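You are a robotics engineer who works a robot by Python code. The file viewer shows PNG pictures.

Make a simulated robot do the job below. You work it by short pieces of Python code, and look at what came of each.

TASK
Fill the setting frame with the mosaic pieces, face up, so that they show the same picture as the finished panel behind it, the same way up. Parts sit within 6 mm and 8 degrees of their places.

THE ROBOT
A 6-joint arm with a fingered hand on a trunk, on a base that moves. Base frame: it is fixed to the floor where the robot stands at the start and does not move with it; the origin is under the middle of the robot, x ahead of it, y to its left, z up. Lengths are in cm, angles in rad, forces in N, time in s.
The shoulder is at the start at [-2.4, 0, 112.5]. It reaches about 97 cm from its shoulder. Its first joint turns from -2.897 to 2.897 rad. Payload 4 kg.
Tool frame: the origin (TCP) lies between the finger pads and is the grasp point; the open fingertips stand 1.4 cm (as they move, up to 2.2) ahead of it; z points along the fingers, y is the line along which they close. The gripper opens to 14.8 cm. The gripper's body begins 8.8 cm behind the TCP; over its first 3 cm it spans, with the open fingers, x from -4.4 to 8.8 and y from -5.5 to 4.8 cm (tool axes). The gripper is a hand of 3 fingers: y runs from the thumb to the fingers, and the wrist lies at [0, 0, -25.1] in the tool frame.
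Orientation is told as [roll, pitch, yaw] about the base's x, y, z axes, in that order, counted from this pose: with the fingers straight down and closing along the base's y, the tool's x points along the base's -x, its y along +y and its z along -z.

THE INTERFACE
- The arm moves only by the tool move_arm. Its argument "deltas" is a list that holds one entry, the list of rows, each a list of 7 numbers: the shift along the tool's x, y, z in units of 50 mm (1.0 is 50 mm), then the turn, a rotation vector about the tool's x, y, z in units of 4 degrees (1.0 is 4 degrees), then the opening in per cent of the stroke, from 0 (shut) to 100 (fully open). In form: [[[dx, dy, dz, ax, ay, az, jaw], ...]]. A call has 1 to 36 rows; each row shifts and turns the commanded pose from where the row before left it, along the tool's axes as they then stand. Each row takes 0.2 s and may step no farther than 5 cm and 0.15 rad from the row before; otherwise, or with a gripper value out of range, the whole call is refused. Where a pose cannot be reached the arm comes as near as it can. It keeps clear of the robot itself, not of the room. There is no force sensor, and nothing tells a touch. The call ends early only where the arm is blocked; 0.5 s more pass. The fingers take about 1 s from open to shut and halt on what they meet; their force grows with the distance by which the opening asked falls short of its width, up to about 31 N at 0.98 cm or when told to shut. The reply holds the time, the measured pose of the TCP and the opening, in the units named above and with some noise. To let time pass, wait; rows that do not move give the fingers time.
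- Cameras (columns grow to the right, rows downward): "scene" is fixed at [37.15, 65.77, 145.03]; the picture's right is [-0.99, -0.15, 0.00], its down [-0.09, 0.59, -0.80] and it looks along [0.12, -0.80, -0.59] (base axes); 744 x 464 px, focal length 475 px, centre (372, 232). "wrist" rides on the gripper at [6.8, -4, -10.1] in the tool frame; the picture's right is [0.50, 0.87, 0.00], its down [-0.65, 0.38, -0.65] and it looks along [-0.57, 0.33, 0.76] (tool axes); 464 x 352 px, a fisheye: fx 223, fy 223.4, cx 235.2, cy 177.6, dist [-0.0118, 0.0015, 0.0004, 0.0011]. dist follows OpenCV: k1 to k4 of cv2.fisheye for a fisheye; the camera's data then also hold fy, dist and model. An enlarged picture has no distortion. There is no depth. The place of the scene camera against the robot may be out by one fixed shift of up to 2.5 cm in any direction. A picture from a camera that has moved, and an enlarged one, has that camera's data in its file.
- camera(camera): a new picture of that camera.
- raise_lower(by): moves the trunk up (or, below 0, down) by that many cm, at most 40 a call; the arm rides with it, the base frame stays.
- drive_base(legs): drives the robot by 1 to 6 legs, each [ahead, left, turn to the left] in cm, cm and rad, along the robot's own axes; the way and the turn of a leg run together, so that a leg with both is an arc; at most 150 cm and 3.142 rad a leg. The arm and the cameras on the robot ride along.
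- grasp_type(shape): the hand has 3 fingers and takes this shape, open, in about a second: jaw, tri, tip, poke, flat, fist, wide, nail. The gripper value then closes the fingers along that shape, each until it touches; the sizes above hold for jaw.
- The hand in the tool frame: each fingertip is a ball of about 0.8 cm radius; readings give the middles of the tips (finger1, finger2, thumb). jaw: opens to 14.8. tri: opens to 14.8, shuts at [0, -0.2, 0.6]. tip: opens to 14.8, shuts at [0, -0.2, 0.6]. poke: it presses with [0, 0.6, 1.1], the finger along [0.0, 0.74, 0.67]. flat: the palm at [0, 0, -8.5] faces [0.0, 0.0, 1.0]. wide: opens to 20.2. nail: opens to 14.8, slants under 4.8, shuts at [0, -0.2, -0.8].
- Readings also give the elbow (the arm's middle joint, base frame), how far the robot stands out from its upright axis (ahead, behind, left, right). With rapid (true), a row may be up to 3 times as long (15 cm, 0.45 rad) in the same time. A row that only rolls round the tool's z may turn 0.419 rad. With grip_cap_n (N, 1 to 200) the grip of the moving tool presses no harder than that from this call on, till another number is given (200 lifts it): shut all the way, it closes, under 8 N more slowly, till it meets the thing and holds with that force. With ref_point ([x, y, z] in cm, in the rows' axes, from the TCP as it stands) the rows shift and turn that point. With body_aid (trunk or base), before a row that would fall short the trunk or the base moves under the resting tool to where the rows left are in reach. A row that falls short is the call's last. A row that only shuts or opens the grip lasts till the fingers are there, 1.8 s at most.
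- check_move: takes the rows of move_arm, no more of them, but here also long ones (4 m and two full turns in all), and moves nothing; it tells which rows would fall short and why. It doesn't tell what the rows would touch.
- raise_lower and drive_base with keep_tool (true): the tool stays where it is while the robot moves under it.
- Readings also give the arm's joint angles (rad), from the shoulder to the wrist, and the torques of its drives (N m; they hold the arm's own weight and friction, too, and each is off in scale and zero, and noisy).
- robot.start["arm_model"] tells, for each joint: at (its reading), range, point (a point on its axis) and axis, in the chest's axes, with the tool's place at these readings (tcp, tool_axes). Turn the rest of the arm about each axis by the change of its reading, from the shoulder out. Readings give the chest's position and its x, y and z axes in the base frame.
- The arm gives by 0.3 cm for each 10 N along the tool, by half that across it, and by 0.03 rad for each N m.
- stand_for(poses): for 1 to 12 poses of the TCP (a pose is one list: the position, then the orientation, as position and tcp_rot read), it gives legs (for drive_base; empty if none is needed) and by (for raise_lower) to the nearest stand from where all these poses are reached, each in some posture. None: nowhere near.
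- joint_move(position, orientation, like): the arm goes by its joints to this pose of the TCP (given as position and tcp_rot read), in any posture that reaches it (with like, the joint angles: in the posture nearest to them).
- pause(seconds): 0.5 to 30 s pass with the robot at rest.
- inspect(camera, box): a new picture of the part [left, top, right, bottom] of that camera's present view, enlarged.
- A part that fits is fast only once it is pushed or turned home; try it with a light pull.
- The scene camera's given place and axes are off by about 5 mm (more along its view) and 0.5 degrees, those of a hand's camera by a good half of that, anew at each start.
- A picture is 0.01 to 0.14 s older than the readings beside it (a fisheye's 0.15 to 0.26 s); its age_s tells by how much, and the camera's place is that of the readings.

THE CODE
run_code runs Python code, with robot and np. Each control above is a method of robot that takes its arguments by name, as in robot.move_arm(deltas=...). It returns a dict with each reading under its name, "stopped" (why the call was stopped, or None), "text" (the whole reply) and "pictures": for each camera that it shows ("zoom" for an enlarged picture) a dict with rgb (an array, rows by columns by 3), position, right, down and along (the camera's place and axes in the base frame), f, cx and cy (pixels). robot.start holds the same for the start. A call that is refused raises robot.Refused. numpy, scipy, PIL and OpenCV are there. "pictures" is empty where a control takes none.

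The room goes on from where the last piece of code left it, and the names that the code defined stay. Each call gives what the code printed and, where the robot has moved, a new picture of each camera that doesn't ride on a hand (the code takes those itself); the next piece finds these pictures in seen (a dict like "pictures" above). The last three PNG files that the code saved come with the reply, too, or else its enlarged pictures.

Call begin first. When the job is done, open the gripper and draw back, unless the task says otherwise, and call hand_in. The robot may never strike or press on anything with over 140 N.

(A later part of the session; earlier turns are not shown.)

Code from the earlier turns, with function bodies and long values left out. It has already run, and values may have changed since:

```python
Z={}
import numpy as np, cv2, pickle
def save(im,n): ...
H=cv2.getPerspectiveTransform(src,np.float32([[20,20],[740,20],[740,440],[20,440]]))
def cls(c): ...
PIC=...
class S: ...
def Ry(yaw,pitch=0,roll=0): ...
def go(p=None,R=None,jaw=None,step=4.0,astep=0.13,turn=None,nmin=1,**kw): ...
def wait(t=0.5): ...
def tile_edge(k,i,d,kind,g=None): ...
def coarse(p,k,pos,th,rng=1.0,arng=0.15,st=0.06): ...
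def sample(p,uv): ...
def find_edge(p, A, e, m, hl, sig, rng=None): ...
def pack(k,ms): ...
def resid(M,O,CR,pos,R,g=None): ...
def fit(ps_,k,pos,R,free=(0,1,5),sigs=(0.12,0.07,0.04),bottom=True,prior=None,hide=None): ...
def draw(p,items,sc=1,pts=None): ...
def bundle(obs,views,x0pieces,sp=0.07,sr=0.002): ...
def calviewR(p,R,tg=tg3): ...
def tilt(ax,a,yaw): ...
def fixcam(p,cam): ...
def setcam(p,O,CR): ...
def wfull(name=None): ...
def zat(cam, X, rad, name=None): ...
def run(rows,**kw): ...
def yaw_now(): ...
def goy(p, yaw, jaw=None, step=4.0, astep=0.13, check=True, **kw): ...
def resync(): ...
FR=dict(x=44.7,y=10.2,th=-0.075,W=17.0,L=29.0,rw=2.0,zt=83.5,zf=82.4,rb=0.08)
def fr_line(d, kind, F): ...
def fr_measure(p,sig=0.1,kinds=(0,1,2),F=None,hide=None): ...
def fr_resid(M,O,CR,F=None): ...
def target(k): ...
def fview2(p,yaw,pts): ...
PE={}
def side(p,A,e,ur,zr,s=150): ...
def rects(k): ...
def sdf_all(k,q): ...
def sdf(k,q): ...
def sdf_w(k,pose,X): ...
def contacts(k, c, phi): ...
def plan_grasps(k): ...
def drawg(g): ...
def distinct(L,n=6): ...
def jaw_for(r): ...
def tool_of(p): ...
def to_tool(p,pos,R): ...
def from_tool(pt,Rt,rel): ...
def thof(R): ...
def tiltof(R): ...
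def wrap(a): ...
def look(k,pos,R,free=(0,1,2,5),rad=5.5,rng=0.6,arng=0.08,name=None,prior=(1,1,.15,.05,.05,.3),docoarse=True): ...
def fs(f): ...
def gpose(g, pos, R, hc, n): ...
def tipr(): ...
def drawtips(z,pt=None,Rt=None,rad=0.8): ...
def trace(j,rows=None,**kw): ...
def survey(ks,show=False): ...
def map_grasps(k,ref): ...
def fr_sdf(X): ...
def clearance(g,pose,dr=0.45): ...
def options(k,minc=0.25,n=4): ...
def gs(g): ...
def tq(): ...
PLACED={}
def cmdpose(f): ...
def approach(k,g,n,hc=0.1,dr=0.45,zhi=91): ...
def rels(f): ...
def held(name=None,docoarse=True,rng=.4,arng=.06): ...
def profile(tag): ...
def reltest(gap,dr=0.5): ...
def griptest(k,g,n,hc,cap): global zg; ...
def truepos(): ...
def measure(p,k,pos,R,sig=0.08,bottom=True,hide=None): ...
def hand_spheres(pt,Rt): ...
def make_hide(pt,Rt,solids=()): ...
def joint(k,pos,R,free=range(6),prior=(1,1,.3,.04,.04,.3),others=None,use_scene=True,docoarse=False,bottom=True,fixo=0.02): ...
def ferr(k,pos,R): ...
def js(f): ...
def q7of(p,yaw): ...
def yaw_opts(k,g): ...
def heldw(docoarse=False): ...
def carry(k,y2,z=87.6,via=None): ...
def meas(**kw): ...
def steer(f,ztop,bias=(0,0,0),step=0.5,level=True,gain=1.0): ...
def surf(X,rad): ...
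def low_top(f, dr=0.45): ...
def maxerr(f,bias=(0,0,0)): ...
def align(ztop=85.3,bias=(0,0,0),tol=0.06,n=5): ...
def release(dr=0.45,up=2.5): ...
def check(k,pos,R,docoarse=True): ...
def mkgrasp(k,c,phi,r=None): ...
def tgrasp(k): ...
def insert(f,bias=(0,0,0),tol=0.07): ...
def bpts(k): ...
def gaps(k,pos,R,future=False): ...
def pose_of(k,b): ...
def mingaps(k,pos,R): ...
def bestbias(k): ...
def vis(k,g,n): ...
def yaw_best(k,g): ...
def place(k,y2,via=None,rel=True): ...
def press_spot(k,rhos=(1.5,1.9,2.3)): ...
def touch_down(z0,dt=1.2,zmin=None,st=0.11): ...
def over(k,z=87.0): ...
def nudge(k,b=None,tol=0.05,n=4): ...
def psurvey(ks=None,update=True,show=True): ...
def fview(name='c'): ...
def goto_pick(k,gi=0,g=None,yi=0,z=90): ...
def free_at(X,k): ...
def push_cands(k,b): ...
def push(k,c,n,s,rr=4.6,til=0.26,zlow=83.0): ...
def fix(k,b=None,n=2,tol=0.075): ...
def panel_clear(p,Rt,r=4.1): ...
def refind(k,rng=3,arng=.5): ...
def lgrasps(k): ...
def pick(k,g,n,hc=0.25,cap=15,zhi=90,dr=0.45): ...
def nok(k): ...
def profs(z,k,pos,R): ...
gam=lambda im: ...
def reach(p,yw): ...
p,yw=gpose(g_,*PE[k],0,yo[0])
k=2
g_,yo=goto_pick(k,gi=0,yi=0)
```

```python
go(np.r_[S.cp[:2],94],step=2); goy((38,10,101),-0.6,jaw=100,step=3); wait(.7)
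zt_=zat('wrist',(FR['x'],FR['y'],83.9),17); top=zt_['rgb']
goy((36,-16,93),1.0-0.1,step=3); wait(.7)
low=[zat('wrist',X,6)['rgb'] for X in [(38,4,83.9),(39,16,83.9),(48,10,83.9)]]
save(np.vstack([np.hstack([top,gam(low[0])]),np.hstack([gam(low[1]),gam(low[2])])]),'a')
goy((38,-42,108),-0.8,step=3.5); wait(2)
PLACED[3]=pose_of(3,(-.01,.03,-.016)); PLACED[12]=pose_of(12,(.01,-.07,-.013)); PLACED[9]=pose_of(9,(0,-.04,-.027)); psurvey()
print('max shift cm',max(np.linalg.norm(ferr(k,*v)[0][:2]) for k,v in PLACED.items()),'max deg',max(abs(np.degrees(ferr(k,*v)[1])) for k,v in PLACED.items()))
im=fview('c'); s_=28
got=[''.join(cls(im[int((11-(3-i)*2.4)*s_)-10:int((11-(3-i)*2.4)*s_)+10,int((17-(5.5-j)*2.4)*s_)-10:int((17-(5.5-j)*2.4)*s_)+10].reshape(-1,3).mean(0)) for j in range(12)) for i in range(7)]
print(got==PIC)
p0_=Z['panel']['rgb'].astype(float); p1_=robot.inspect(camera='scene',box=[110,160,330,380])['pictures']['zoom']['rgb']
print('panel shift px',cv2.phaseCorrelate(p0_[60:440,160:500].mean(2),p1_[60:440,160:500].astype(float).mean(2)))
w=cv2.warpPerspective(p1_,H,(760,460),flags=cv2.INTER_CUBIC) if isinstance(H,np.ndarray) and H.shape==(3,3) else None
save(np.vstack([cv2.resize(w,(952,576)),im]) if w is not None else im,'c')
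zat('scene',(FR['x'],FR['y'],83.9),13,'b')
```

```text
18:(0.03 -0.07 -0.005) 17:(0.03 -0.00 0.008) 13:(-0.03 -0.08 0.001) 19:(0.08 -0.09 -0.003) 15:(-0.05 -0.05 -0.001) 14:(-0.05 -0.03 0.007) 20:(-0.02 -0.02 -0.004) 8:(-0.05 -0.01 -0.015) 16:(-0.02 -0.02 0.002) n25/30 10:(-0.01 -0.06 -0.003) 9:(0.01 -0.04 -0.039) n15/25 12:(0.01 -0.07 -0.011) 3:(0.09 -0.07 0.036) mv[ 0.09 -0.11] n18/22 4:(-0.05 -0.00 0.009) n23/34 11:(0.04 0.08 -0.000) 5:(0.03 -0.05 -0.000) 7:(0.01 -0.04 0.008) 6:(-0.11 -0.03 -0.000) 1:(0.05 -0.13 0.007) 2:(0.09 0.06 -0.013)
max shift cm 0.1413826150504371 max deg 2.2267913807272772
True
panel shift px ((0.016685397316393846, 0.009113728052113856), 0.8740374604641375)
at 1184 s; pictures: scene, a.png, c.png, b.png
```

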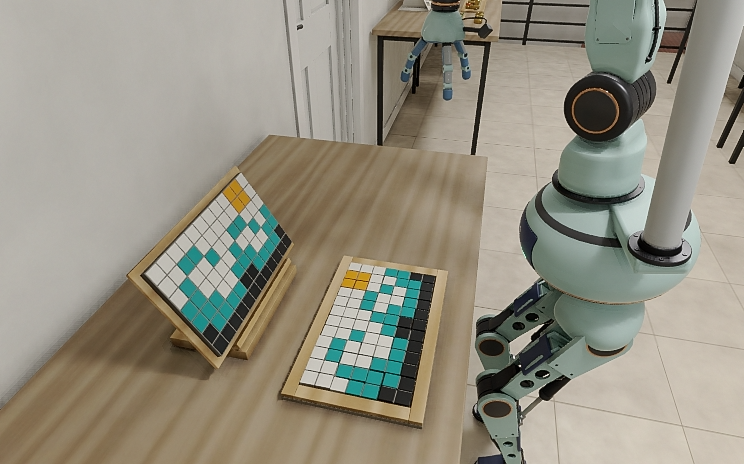

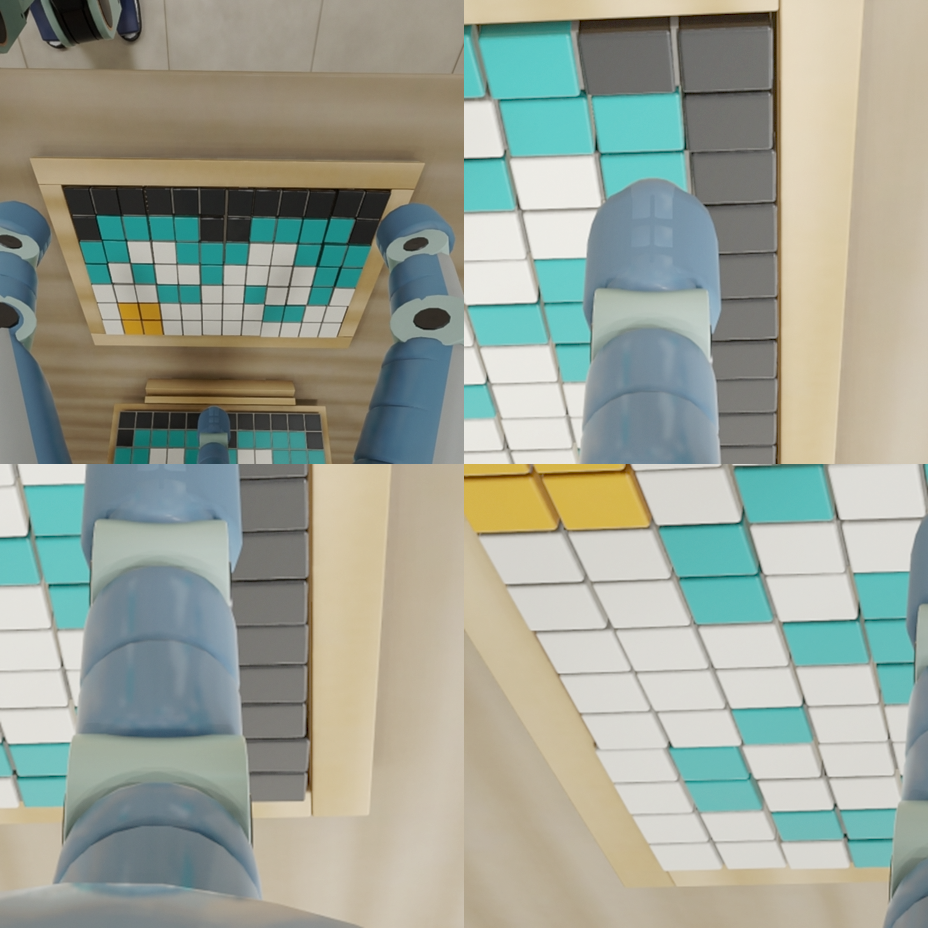

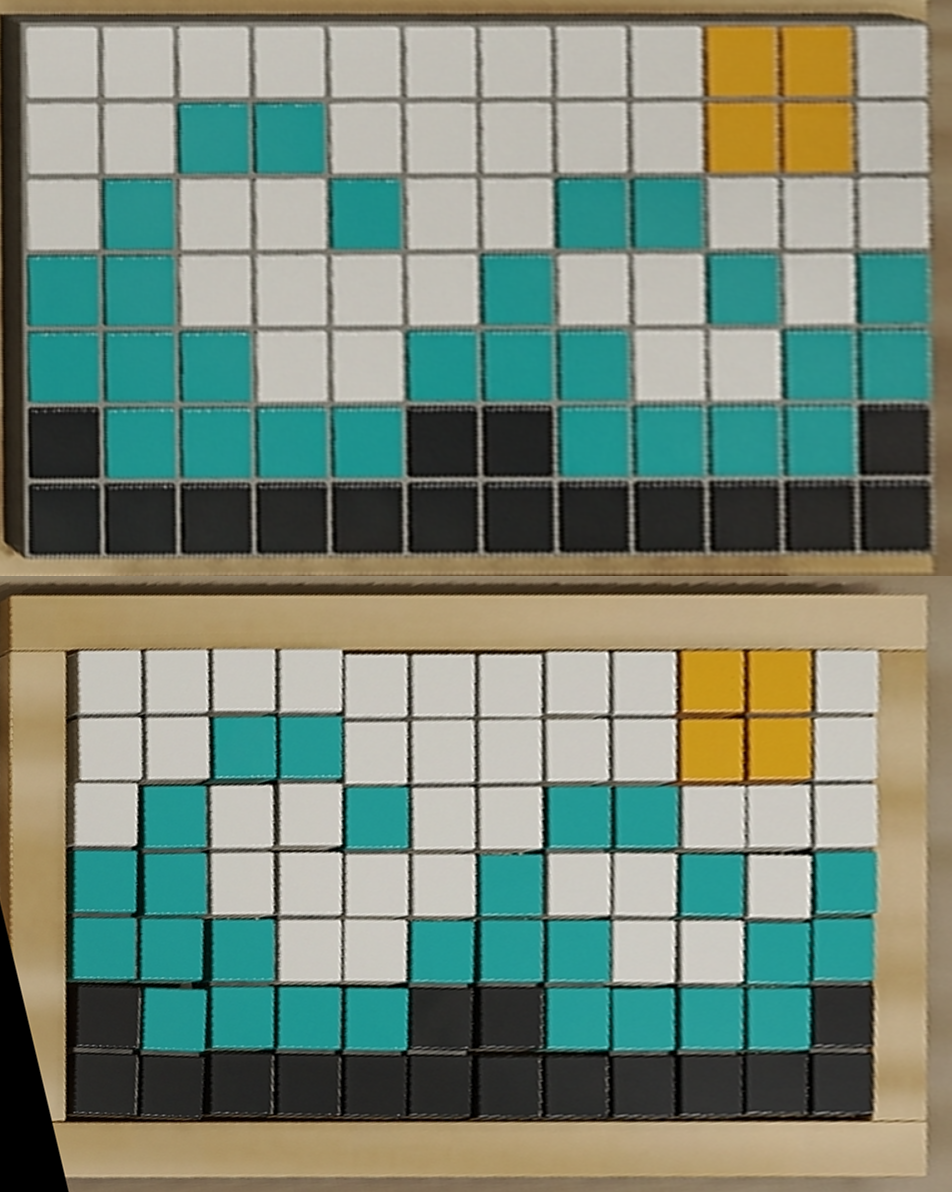

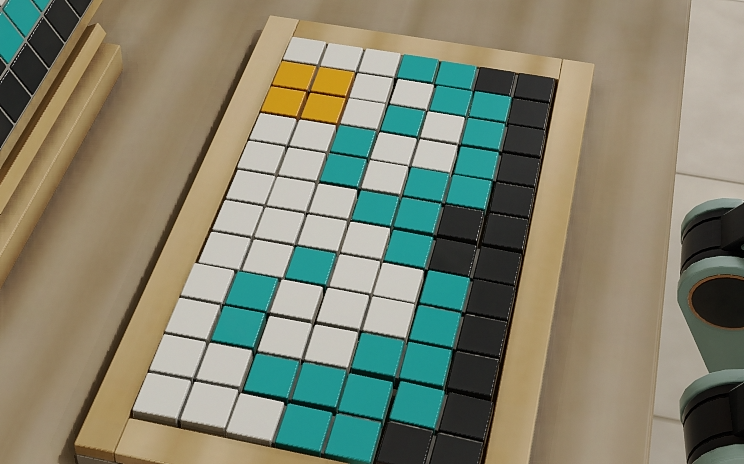

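Request:
hand_in()

```text
Handed in.
```

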